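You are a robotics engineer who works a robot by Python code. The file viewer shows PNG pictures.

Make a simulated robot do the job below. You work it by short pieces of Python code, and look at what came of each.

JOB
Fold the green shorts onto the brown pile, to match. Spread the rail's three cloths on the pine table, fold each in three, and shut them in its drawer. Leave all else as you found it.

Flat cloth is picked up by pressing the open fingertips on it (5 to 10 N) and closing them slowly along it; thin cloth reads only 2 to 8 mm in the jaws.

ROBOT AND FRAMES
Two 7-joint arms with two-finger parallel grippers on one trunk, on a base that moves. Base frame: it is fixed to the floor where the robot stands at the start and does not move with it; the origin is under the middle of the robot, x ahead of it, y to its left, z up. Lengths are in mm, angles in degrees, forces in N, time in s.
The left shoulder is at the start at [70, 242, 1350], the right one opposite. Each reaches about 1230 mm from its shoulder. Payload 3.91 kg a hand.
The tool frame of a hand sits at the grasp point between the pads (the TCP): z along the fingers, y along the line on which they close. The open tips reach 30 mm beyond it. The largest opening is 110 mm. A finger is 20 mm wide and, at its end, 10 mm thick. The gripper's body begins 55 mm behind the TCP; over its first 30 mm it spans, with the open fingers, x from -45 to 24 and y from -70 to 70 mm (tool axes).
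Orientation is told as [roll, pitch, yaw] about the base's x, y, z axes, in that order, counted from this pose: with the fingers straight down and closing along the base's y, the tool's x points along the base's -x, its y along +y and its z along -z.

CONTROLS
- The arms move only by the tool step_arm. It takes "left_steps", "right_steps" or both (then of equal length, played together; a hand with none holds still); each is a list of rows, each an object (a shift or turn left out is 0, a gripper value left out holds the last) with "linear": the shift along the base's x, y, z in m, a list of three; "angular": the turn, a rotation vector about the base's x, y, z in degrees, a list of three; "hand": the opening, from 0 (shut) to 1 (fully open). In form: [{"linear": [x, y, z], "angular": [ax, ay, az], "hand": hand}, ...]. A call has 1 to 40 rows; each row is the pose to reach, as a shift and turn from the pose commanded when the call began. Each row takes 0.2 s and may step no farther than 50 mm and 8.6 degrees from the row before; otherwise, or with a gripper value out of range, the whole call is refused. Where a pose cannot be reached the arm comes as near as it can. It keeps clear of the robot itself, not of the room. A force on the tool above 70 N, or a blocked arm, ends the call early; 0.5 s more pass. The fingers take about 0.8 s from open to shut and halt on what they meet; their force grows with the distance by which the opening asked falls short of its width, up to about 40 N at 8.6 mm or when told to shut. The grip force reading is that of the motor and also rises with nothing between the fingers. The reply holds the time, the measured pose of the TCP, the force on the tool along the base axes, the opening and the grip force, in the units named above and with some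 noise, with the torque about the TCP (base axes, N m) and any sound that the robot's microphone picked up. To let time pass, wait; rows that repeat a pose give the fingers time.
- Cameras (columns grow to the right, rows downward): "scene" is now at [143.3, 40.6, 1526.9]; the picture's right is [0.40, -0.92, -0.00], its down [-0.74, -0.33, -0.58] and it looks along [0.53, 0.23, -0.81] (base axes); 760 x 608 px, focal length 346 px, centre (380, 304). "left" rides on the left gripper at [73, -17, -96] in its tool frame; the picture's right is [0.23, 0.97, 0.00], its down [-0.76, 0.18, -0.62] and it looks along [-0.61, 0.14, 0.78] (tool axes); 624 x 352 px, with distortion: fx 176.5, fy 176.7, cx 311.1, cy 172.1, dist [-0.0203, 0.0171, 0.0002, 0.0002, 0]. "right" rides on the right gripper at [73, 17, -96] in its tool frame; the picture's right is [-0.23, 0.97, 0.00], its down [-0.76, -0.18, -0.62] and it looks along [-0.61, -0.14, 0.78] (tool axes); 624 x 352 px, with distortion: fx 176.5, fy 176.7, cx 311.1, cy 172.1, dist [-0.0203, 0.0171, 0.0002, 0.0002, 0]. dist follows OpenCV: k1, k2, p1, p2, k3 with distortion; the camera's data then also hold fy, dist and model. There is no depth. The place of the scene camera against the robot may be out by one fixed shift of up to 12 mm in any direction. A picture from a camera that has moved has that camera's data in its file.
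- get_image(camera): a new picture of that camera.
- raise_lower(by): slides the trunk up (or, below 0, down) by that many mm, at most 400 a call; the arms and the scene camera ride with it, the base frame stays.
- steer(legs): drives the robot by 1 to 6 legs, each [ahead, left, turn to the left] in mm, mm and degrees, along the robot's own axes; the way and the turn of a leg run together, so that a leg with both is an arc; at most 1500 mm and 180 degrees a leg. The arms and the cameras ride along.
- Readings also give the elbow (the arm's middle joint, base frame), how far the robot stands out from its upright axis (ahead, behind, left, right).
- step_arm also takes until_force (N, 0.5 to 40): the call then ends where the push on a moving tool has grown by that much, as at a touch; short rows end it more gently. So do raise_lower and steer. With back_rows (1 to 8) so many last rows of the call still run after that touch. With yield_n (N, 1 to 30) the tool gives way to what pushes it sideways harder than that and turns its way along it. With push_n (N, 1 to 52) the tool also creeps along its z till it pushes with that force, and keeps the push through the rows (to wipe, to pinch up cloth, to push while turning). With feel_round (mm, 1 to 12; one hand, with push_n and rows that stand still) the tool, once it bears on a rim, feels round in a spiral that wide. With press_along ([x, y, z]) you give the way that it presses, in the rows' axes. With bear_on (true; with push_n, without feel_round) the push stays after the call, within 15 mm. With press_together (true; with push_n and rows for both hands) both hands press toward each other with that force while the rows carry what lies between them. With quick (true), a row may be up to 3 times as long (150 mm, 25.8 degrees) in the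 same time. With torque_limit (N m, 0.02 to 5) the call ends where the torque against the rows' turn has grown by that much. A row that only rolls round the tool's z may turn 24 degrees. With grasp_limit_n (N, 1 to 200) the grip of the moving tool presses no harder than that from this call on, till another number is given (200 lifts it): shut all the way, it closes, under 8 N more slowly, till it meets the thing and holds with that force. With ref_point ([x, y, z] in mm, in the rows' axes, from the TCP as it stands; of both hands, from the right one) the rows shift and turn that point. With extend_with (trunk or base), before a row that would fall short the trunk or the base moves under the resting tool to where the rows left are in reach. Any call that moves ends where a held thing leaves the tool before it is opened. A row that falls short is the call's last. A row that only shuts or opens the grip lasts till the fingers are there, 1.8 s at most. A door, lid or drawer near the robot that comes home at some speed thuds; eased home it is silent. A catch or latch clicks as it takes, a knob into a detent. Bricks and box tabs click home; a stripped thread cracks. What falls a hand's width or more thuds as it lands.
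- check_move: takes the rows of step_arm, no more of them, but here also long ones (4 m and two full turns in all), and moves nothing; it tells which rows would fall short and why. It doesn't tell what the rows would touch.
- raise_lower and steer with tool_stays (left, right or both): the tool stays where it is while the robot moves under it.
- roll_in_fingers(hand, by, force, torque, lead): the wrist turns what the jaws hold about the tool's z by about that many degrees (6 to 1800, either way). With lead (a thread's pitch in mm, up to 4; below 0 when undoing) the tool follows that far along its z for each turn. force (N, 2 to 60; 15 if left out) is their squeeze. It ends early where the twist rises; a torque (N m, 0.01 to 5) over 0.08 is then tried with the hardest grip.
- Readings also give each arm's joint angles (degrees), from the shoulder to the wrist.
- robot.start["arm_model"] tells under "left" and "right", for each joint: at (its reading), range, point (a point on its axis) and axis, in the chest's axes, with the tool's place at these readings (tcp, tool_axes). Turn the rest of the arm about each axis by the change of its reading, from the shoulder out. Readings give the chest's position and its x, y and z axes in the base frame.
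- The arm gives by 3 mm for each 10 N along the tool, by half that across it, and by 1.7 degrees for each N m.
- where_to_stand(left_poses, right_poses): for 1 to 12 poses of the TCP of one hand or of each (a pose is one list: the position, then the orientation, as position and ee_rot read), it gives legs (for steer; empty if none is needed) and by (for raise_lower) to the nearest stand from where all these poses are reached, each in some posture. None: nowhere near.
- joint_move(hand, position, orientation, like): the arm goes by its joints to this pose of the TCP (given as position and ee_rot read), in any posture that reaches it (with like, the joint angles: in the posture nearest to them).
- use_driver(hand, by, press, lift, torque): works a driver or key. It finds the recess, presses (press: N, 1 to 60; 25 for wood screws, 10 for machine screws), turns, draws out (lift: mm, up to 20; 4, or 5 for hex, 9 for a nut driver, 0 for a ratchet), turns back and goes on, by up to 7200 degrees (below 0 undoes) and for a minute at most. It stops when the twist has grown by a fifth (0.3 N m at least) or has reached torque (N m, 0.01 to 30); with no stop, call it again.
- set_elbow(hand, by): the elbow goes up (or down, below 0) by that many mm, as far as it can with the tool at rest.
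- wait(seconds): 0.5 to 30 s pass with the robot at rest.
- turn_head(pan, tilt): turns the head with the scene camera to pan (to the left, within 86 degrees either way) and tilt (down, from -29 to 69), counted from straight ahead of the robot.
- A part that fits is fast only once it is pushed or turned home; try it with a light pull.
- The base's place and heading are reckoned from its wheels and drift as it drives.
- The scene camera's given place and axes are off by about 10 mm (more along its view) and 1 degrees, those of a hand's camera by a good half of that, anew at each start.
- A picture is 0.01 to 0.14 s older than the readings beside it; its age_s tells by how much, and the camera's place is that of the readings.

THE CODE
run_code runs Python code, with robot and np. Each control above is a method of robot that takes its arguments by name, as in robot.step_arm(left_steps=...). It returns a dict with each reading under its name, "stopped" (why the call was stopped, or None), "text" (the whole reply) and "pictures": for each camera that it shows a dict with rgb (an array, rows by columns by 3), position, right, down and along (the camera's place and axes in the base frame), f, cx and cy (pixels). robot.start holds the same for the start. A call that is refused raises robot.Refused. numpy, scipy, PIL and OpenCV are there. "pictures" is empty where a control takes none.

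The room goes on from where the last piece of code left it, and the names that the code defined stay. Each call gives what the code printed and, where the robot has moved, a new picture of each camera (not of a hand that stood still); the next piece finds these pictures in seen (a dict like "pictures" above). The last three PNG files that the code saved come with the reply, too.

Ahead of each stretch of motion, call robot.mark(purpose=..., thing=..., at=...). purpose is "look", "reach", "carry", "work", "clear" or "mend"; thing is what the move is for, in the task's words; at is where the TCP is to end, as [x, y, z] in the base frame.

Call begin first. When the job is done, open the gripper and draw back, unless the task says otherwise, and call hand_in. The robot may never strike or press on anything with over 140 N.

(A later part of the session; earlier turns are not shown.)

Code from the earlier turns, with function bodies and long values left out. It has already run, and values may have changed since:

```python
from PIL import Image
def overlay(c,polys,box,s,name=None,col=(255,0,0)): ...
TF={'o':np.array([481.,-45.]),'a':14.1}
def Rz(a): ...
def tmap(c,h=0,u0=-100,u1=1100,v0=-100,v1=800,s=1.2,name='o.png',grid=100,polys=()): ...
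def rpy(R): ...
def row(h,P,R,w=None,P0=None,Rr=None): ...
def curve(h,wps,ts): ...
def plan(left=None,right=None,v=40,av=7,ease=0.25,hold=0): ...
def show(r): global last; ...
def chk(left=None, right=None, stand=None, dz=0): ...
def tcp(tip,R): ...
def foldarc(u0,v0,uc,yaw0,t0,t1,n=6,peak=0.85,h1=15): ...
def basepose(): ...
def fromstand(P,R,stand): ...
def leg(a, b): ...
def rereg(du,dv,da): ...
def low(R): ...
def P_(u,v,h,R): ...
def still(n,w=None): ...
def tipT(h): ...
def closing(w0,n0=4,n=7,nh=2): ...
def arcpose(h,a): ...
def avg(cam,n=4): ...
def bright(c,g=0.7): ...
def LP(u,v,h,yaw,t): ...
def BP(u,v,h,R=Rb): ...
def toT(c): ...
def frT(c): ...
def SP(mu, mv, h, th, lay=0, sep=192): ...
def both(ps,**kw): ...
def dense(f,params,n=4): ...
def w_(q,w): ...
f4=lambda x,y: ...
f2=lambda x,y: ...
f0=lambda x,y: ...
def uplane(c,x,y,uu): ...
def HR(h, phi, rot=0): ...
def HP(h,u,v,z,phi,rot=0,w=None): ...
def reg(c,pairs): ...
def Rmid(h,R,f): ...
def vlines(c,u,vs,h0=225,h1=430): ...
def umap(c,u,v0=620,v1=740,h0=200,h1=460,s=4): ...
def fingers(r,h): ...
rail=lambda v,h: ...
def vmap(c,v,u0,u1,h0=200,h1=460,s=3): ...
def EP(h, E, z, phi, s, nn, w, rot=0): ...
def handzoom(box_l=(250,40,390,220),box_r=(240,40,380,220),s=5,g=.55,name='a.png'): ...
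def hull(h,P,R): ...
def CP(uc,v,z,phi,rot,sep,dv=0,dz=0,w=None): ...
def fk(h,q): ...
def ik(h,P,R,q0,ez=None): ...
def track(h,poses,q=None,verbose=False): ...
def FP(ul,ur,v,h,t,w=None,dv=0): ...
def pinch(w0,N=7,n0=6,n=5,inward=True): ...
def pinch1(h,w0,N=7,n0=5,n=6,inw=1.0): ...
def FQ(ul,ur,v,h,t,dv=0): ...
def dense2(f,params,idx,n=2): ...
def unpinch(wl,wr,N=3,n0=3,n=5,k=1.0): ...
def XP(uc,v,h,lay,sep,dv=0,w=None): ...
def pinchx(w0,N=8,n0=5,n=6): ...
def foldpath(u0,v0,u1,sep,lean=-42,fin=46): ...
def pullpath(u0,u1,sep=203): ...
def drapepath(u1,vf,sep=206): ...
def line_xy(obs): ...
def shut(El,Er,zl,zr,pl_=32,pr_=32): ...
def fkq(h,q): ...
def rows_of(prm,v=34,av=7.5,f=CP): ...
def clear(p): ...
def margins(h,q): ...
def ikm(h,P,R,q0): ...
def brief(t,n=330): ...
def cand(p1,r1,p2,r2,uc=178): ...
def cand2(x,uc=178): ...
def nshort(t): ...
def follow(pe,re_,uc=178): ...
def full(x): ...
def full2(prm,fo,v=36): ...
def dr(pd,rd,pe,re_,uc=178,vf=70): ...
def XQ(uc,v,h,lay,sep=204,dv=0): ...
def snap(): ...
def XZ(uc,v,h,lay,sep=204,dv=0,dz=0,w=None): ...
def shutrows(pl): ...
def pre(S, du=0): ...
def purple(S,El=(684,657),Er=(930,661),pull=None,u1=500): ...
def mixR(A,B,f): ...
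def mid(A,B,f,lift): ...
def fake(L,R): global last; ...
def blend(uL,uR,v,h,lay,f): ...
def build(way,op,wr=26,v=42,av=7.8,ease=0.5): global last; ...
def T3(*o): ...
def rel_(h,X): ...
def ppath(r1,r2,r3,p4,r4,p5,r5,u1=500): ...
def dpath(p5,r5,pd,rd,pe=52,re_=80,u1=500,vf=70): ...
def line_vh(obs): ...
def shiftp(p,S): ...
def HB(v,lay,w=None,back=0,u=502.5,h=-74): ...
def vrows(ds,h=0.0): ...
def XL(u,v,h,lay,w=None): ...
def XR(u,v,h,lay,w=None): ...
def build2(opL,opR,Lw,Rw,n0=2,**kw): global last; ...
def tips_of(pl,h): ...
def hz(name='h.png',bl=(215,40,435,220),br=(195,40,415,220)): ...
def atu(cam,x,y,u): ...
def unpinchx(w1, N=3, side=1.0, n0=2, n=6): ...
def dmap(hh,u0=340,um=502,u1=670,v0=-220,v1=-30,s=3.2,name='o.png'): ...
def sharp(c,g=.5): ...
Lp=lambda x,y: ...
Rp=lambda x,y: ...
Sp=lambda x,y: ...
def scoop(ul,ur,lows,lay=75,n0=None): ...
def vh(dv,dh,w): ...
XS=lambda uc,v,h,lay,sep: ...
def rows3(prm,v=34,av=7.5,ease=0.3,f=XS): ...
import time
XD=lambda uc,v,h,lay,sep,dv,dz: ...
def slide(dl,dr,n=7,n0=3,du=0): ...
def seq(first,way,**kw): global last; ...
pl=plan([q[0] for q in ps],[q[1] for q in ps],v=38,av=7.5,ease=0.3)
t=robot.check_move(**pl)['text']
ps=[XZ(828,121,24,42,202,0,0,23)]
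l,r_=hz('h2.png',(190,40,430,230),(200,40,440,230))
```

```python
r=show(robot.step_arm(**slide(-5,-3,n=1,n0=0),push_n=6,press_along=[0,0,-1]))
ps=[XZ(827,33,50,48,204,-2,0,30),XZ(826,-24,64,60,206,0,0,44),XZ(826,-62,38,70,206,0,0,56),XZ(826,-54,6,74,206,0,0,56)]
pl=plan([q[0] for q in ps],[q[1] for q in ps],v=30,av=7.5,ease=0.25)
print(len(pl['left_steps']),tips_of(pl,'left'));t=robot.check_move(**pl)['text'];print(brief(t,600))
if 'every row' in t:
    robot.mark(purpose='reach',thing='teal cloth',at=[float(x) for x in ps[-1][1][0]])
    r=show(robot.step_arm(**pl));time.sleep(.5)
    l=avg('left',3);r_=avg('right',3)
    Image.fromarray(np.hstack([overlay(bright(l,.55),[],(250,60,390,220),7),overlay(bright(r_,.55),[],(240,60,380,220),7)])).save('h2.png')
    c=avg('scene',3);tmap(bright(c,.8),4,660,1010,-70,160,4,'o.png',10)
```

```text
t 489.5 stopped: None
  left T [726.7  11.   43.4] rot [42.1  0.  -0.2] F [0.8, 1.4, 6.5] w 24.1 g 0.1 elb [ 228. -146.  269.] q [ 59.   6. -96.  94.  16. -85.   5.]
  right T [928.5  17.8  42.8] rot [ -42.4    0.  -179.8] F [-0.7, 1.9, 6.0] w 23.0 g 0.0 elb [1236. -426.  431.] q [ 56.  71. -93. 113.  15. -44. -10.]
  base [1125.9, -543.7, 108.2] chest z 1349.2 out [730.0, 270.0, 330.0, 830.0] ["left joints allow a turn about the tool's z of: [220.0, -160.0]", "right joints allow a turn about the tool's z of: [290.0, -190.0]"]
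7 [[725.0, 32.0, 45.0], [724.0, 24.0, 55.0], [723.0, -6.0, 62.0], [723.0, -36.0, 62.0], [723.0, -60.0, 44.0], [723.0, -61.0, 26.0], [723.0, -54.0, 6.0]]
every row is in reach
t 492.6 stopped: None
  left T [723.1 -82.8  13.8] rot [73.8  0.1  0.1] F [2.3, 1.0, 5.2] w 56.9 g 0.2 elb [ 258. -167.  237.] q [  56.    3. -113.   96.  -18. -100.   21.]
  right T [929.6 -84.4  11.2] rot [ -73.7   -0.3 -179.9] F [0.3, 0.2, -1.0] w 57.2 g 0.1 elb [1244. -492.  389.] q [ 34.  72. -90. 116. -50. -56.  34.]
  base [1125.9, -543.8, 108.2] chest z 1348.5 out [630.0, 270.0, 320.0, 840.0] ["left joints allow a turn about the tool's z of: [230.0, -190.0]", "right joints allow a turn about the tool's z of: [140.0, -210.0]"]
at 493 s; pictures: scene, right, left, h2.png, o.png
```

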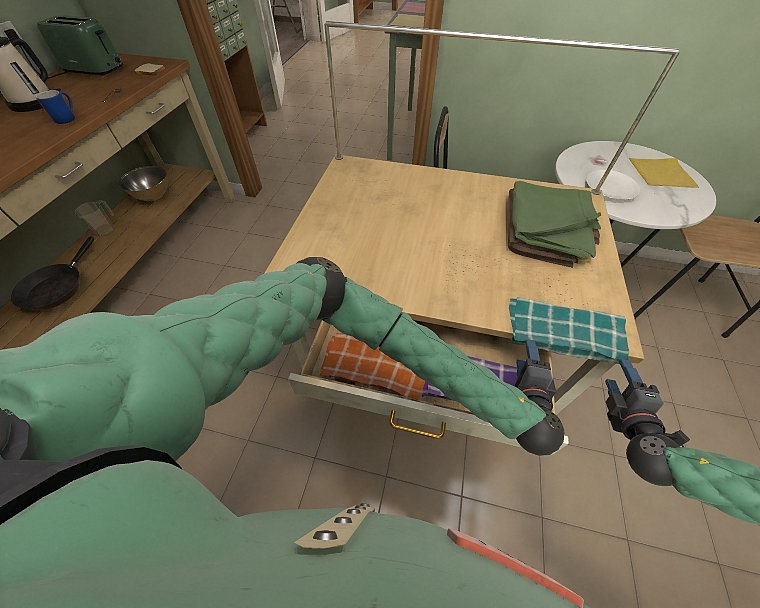

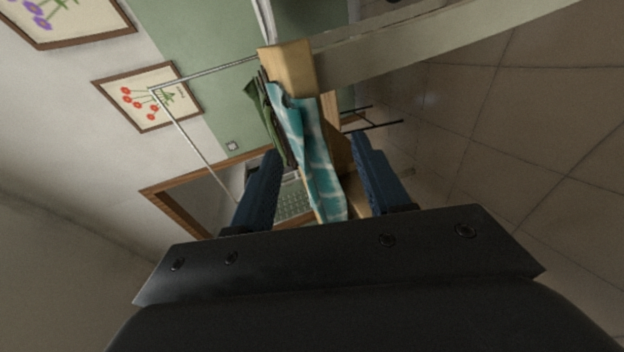

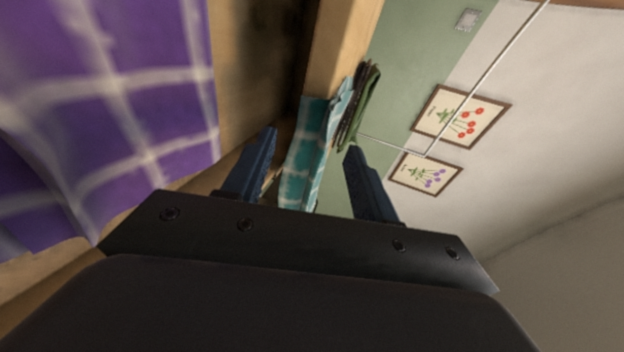

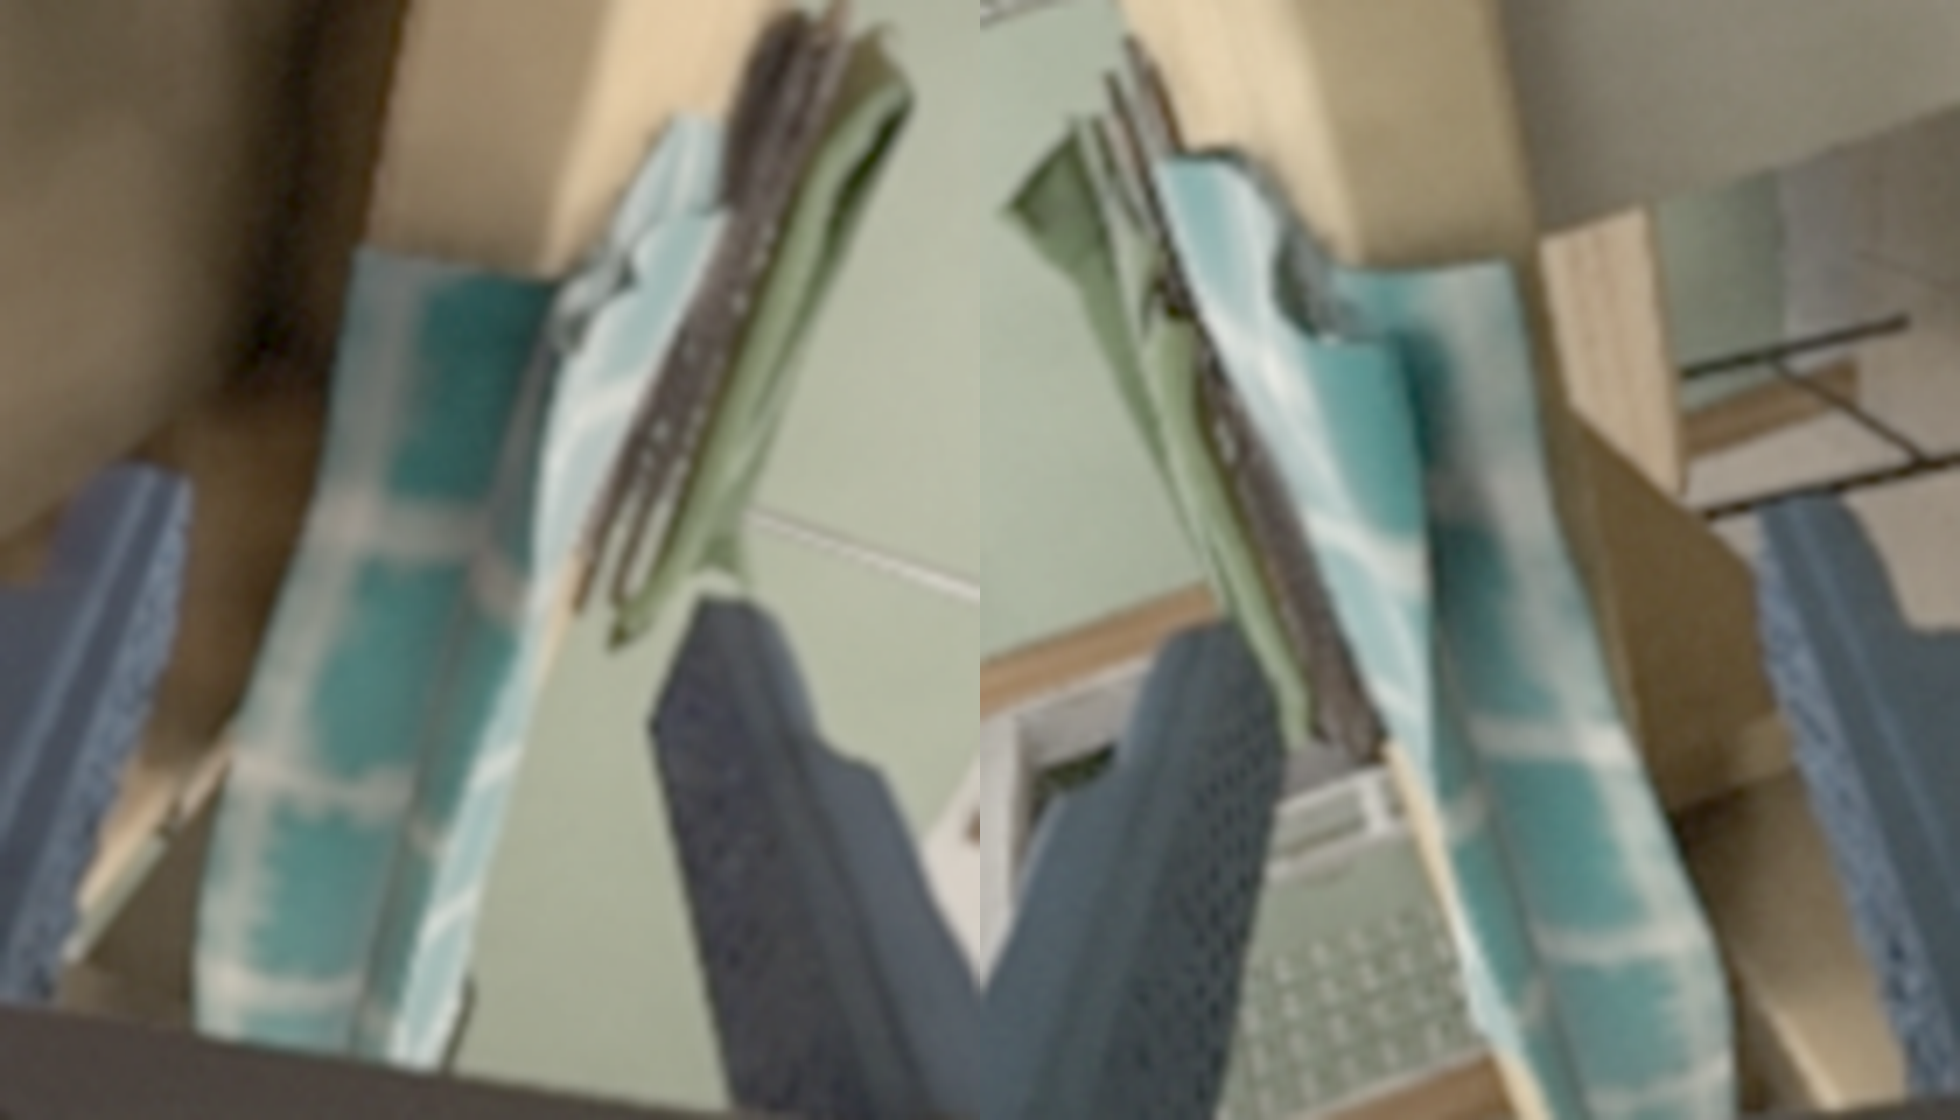

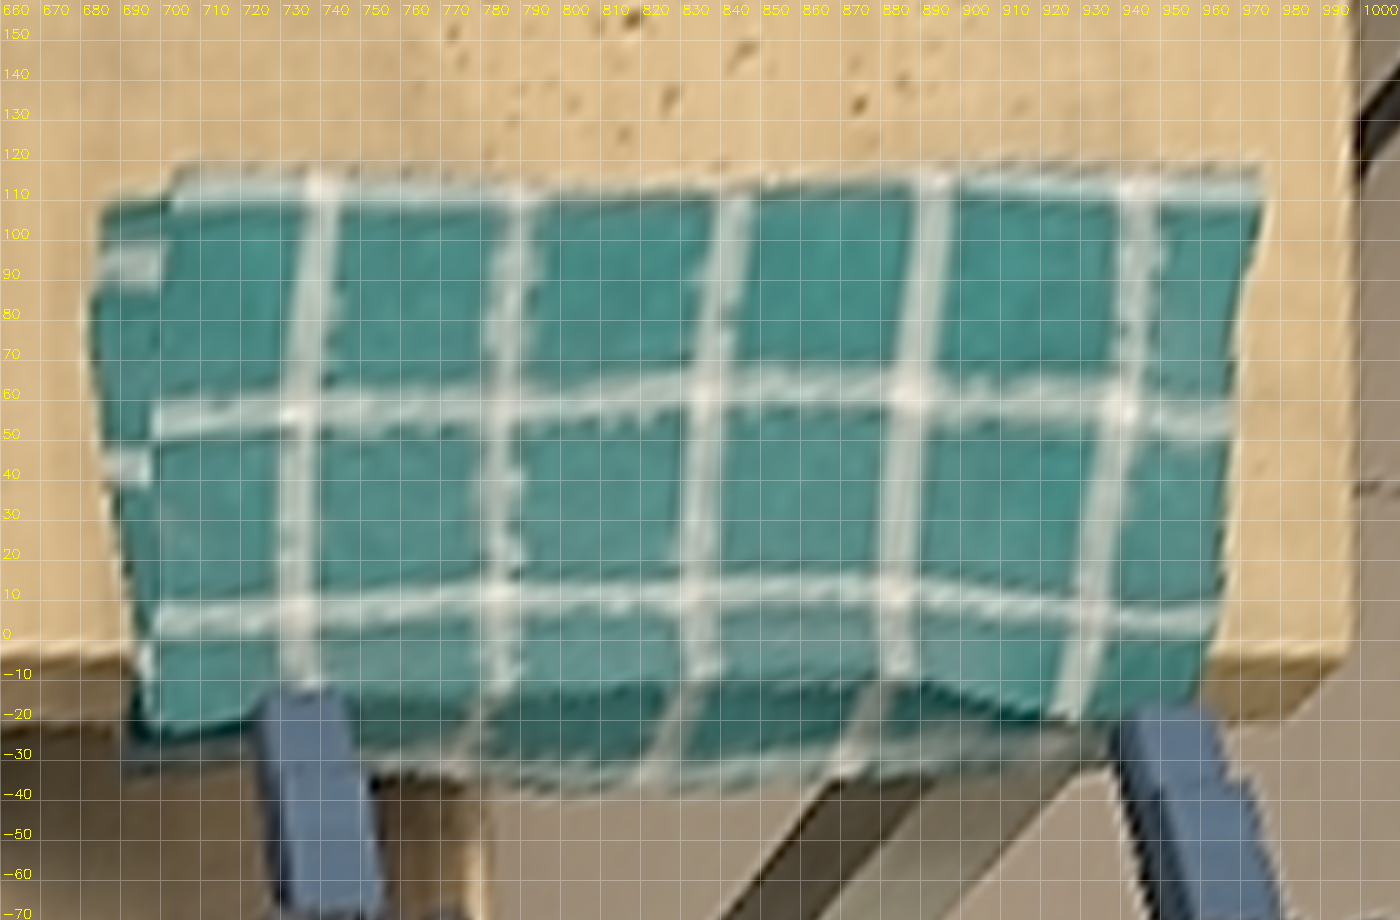

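```python
for nm,cc,x,y,us in (('Lbot',l,301.7,95.3,(691,693,695)),('Lcrease',l,250+565/7,60+345/7,(697,699,701)),('Rbot',r_,315.4,97.4,(956,958,960)),('Rcrease',r_,240+(1400-980)/7,60+342/7,(950,952,955))):
    print(nm,[np.round(atu(cc,x,y,u),1).tolist() for u in us])
Image.fromarray(np.hstack([vmap(bright(l,.55),-17,680,780,-50,50,7),vmap(bright(r_,.55),-17,880,980,-50,50,7)])).save('v.png')
```

```text
Lbot [[691.0, -38.0, -15.0], [693.0, -31.0, -17.0], [695.0, -24.0, -19.0]]
Lcrease [[697.0, -29.0, 9.0], [699.0, -22.0, 8.0], [701.0, -15.0, 8.0]]
Rbot [[956.0, -14.0, -17.0], [958.0, -21.0, -15.0], [960.0, -28.0, -14.0]]
Rcrease [[950.0, -11.0, -1.0], [952.0, -17.0, -0.0], [955.0, -27.0, 1.0]]
at 493 s; pictures: v.png
```

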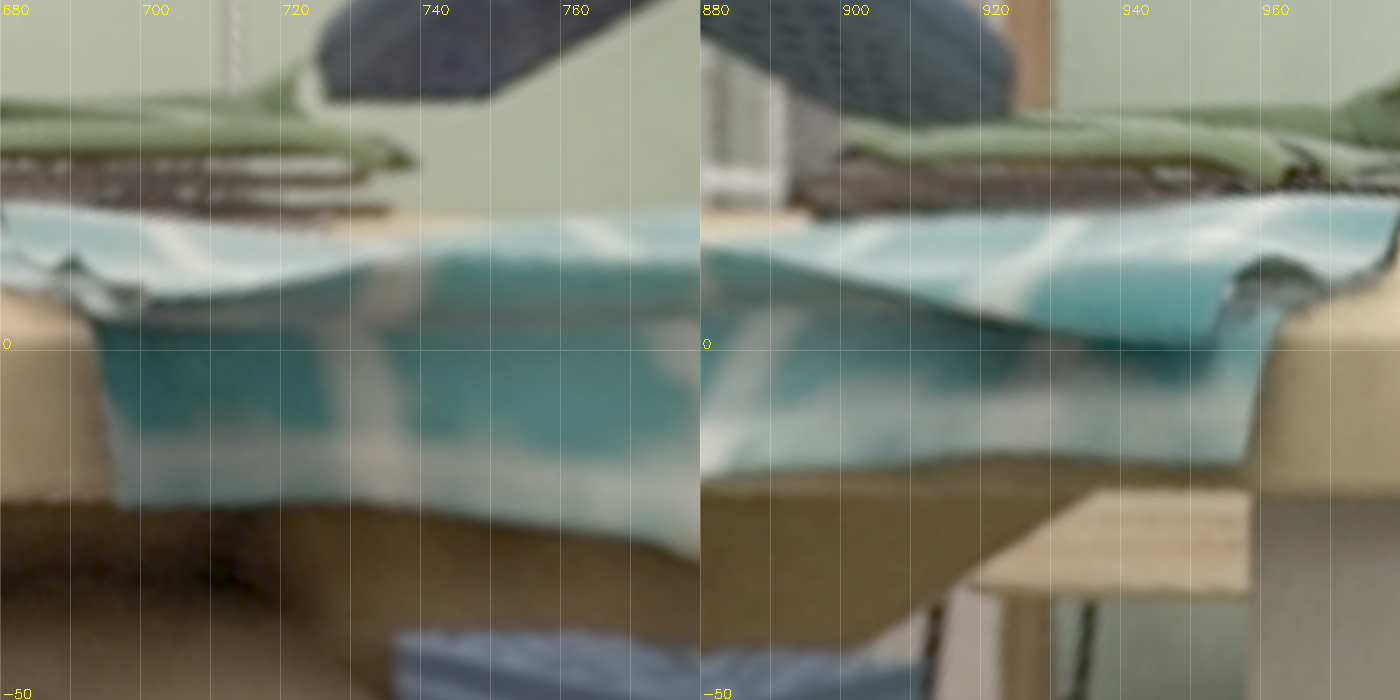

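```python
LOWS4=[(-40,-28,60),(-21,-28,60),(-10.5,-27,56),(-10,-20,48),(-14,-12,38),(-15,-5,29),(-12,-0.5,21),(-9.5,2,13),(-9.3,4,0),(-9.3,4,0)]
L,_=scoop(719,930,LOWS4);_,R=scoop(719,930,[(v+1.0,h,w) for v,h,w in LOWS4])
pl={'left_steps':[row('left',*q) for q in L],'right_steps':[row('right',*q) for q in R]}
t=robot.check_move(**pl)['text'];print(brief(t,600))
if 'every row' in t:
    robot.mark(purpose='reach',thing='teal cloth',at=[float(x) for x in R[-1][0]])
    r=show(robot.step_arm(**pl));time.sleep(.5);print(tipT('left'),tipT('right'))
    l=avg('left',3);r_=avg('right',3)
    Image.fromarray(np.hstack([overlay(bright(l,.55),[],(260,70,380,200),8),overlay(bright(r_,.55),[],(250,70,370,200),8)])).save('h2.png')
    c=avg('scene',3);tmap(bright(c,.8),4,660,1010,-70,160,4,'o.png',10)
```

```text
every row is in reach
t 494.8 stopped: None
  left T [718.5 -38.   13.7] rot [75.  -0.1 -0.1] F [2.2, 1.9, 8.5] w 4.0 g 12.8 elb [ 252. -159.  248.] q [  57.    4. -112.   93.  -18.  -96.   22.]
  right T [930.1 -36.8  13.7] rot [ -75.2    0.2 -179.8] F [-0.1, 0.6, 0.4] w 4.0 g 4.9 elb [1234. -471.  378.] q [ 37.  70. -89. 112. -49. -54.  33.]
  base [1125.9, -543.7, 108.2] chest z 1349.8 out [670.0, 270.0, 320.0, 830.0] ["left joints allow a turn about the tool's z of: [230.0, -190.0]", "right joints allow a turn about the tool's z of: [310.0, -220.0]"]
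[718.6  -9.    5.9] [930.   -7.8   6. ]
at 495 s; pictures: scene, right, left, h2.png, o.png
```

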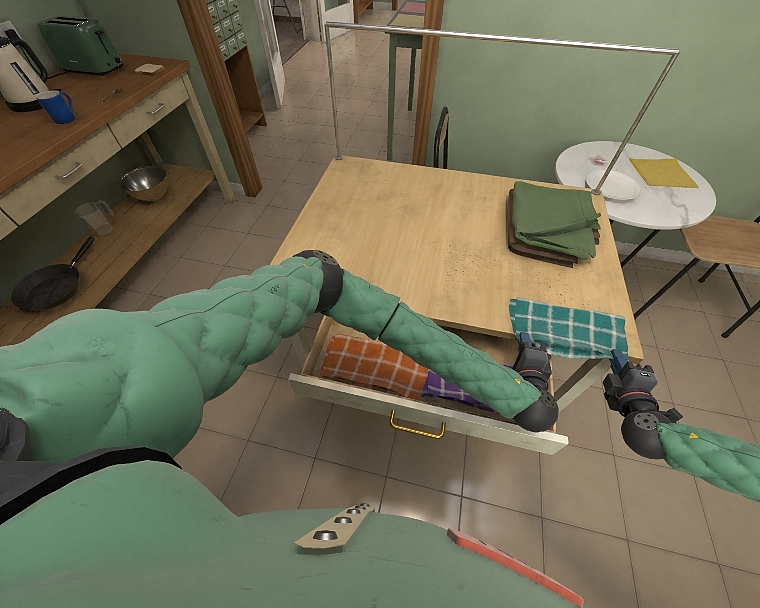

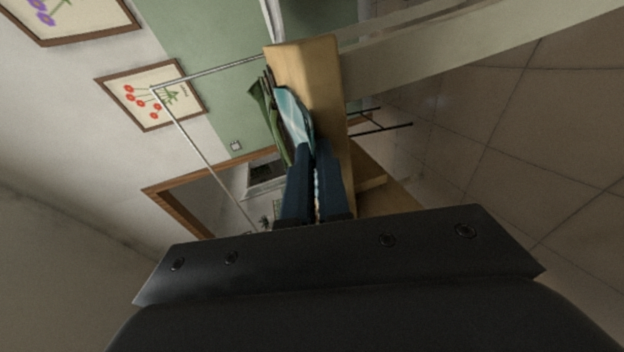

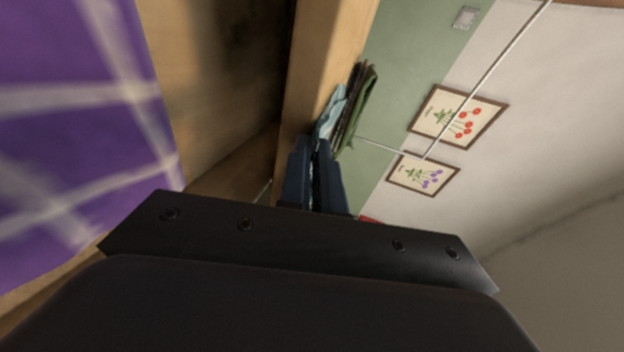

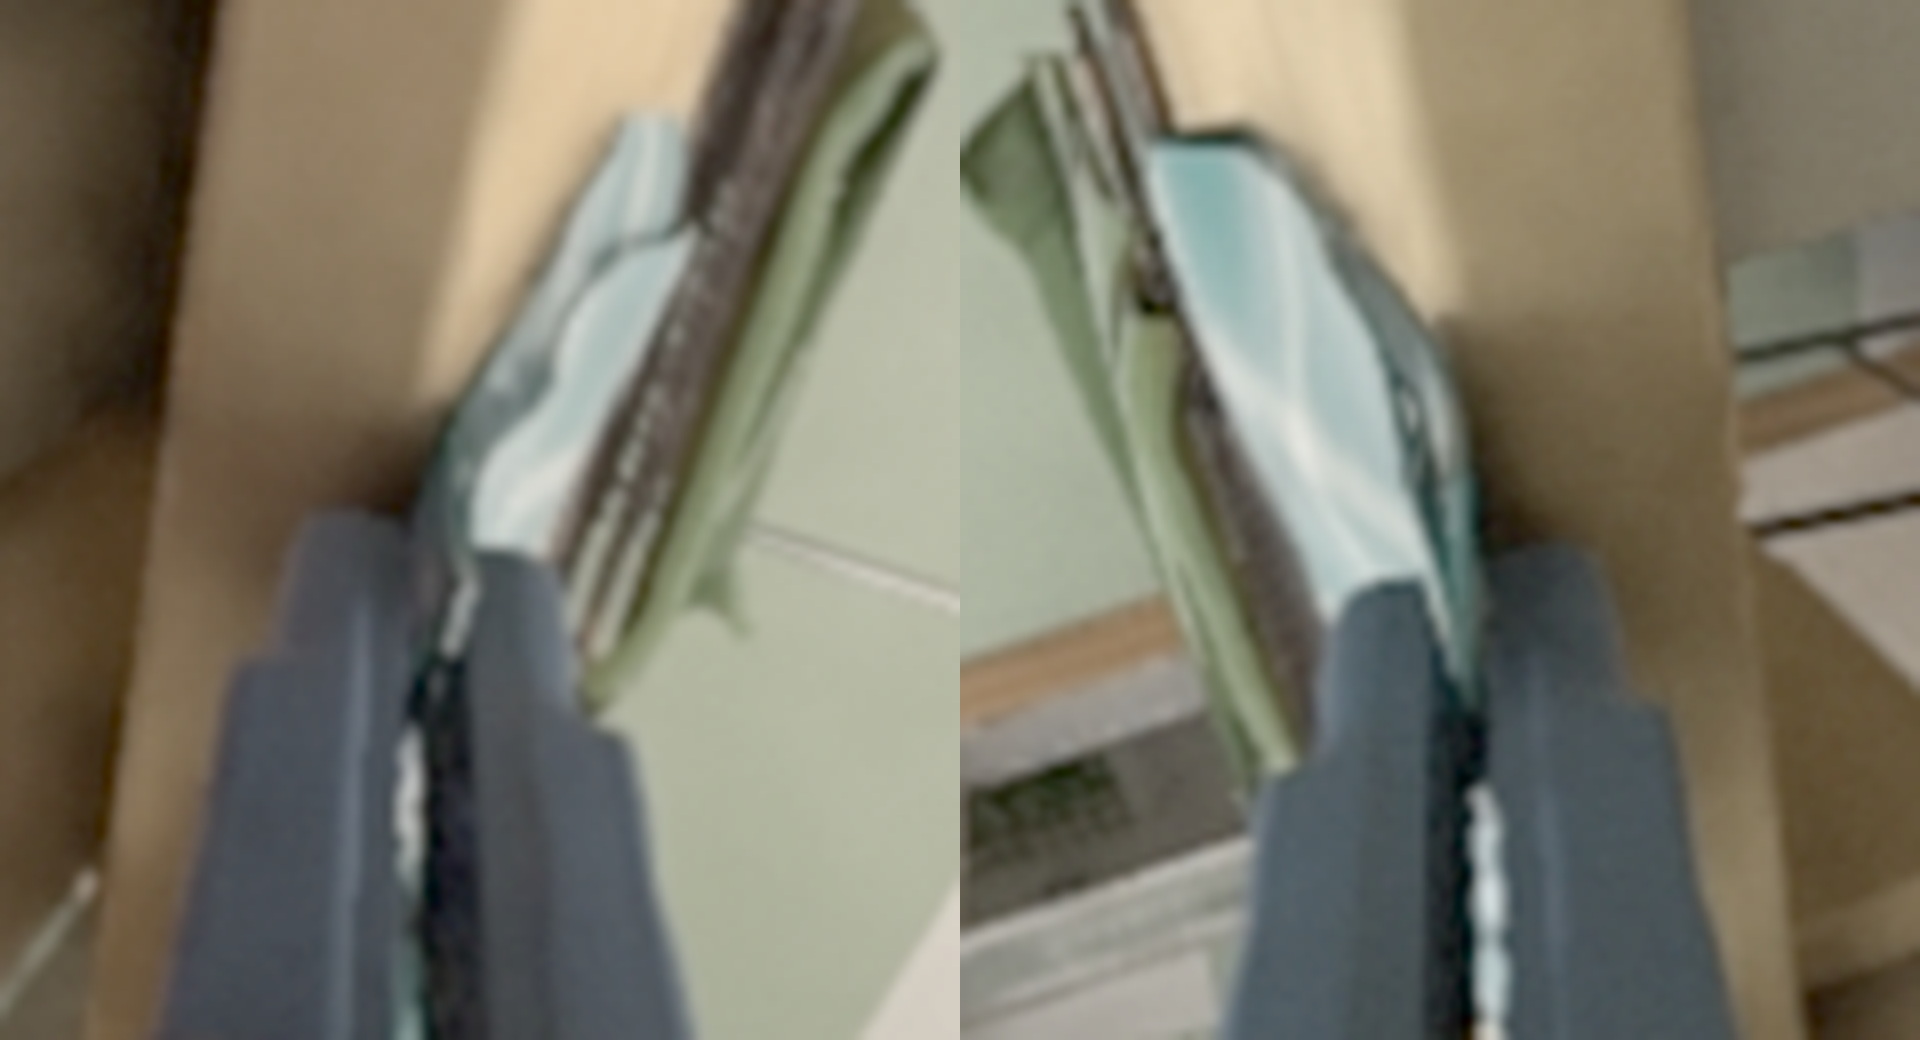

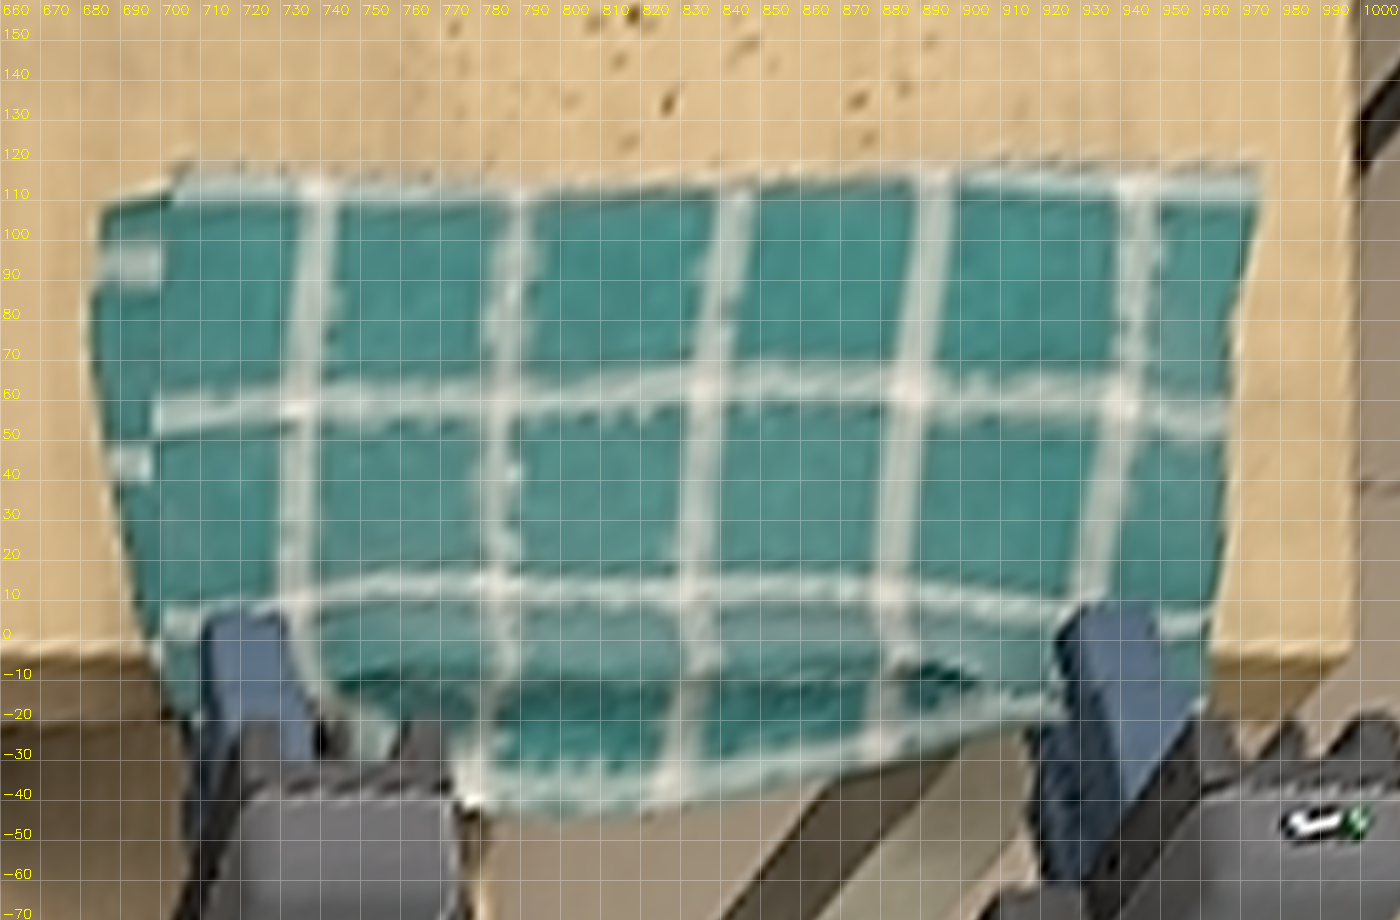

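```python
prm=[(824.3,-8.4,6,75,211.4),(824.3,-11,24,73,211),(824,-7,66,65,210.5)]
pl,ps=rows3(prm,v=22,av=6);shutrows(pl)
t=robot.check_move(**pl)['text'];print(brief(t,600))
if 'every row' in t:
    robot.mark(purpose='carry',thing='teal cloth',at=[float(x) for x in ps[-1][1][0]])
    r=show(robot.step_arm(**pl));time.sleep(.5)
    l=avg('left',3);r_=avg('right',3)
    Image.fromarray(np.hstack([overlay(bright(l,.5),[],(240,50,380,210),7),overlay(bright(r_,.5),[],(250,50,390,210),7)])).save('h2.png')
    c=avg('scene',3);Image.fromarray(bright(c,.7)['rgb'][285:375,500:660]).resize((1600,900),Image.BICUBIC).save('s.png')
```

```text
every row is in reach
t 496.2 stopped: None
  left T [719.1 -33.7  77.5] rot [65.1 -0.2  0.2] F [1.9, 0.9, 4.3] w 3.6 g 11.4 elb [ 233. -142.  277.] q [  60.    6. -106.  101.   -7.  -96.   16.]
  right T [929.3 -34.6  77.3] rot [ -65.1    0.  -180.3] F [-0.1, 0.2, -1.3] w 4.0 g 4.3 elb [1252. -484.  427.] q [ 43.  75. -87. 120. -27. -49.  18.]
  base [1125.9, -543.7, 108.2] chest z 1350.2 out [670.0, 270.0, 330.0, 850.0] ["left joints allow a turn about the tool's z of: [170.0, -200.0]", "right joints allow a turn about the tool's z of: [290.0, -200.0]"]
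at 496 s; pictures: scene, right, left, h2.png, s.png
```

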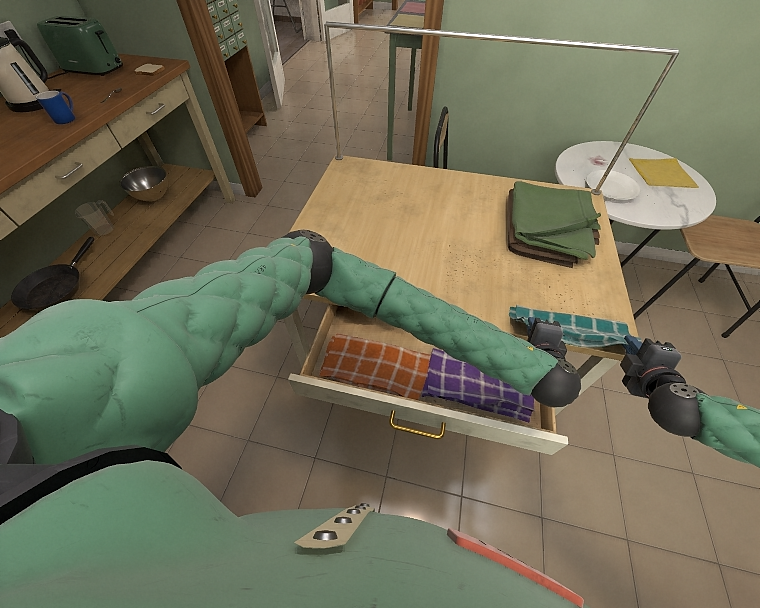

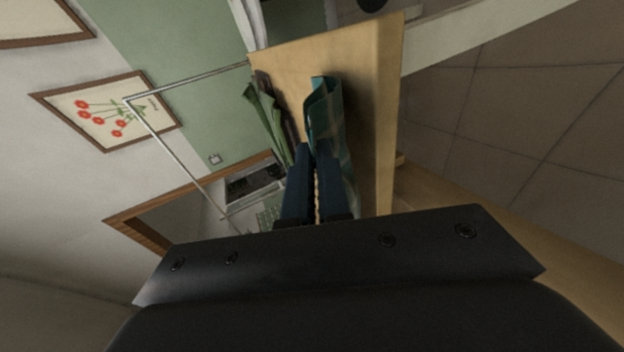

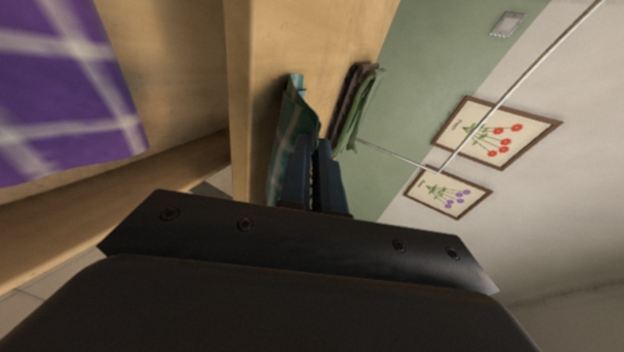

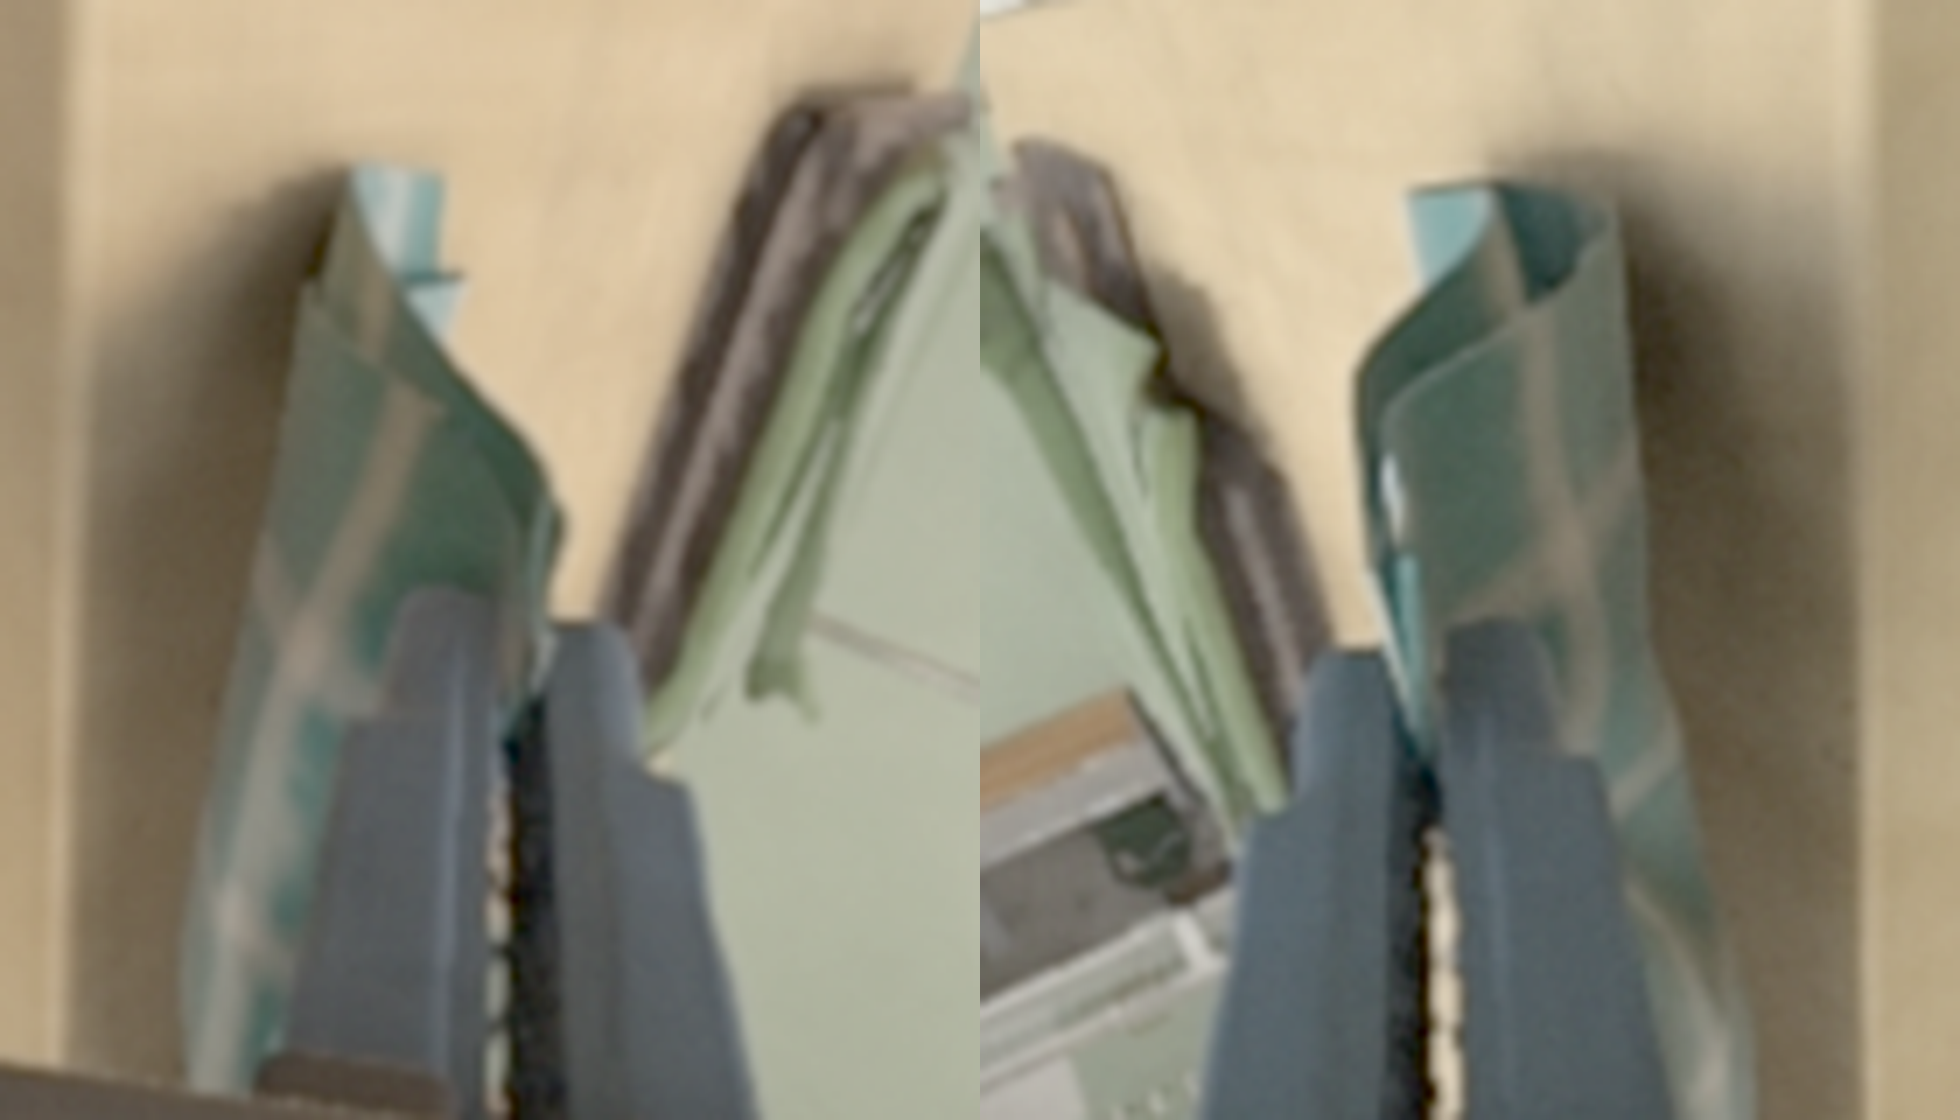

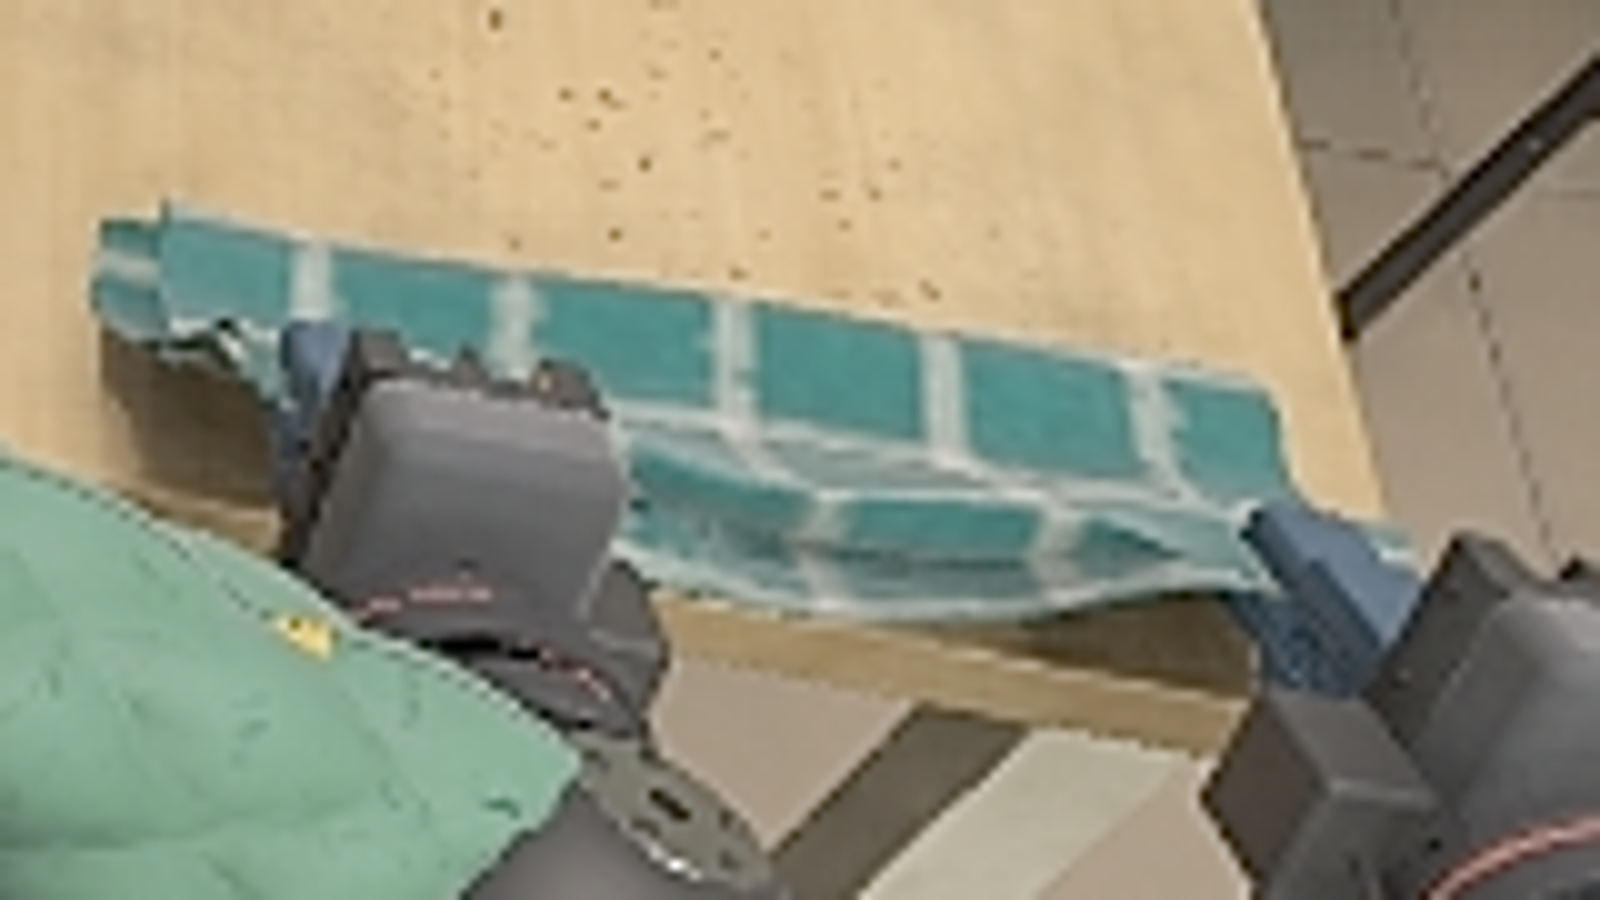

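```python
prm=[(824,-7,66,65,210.3,0,0),(810,-4,146,48,210.3,0,0),(720,-22,148,40,210.3,0,0),(647,-34,114,32,210.3,0,0),(638,-37,68,29,210.3,0,0),(638,-38,28,27,210.3,0,0),(638,-60,0,23,210.3,0,-1),(638,-104,-43,17,210.3,0,-2),(638,-148,-76,12,210.3,0,-2)]
pl,ps=rows3(prm,v=24,av=6,f=XD);shutrows(pl)
print(len(pl['left_steps']),tips_of(pl,'right'));t=robot.check_move(**pl)['text'];print(brief(t,600))
if 'every row' in t:
    robot.mark(purpose='carry',thing='teal cloth',at=[float(x) for x in ps[-1][1][0]])
    r=show(robot.step_arm(**pl));time.sleep(1)
    l,r_=hz('h2.png',(190,20,450,220),(170,20,430,220))
    dmap(-92,u0=470,um=638,u1=810,v0=-220,v1=0,s=4,name='d.png')
```

```text
24 [[930.0, -6.0, 78.0], [929.0, -5.0, 92.0], [927.0, -5.0, 107.0], [925.0, -4.0, 122.0], [920.0, -4.0, 141.0], [909.0, -4.0, 147.0], [885.0, -9.0, 147.0], [862.0, -14.0, 148.0], [838.0, -20.0, 148.0], [812.0, -24.0, 147.0], [787.0, -28.0, 139.0], [762.0, -32.0, 126.0], [748.0, -35.0, 104.0], [744.0, -37.0, 77.0], [743.0, -37.0, 51.0], [743.0, -38.0, 26.0], [743.0, -52.0, 8.0], [743.0, -68.0, -7.0], [743.0, -82.0, -22.0], [743.0, -96.0, -34.0], [743.0, -110.0, -46.0], [743.0, -123.0, -56.0], [743.0, -135.0, -65.0], [743.0, -148.0, -74.0]]
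every row is in reach
t 501.5 stopped: None
  left T [ 532.3 -154.6  -47.9] rot [12.   0.1  0.1] F [0.2, 0.0, 1.1] w 3.6 g 11.7 elb [  38. -234.  226.] q [ 49.  27. -95. 112.  34. -83.   1.]
  right T [ 742.6 -154.1  -44.3] rot [ -11.8   -0.2 -180. ] F [0.1, 0.2, -1.1] w 4.0 g 4.1 elb [1174. -359.  343.] q [ 50.  57. -96. 122.  36. -67. -12.]
  base [1125.9, -543.7, 108.2] chest z 1349.3 out [560.0, 270.0, 530.0, 760.0] ["left joints allow a turn about the tool's z of: [210.0, -240.0]", "right joints allow a turn about the tool's z of: [270.0, -190.0]"]
at 502 s; pictures: scene, right, left, d.png
```

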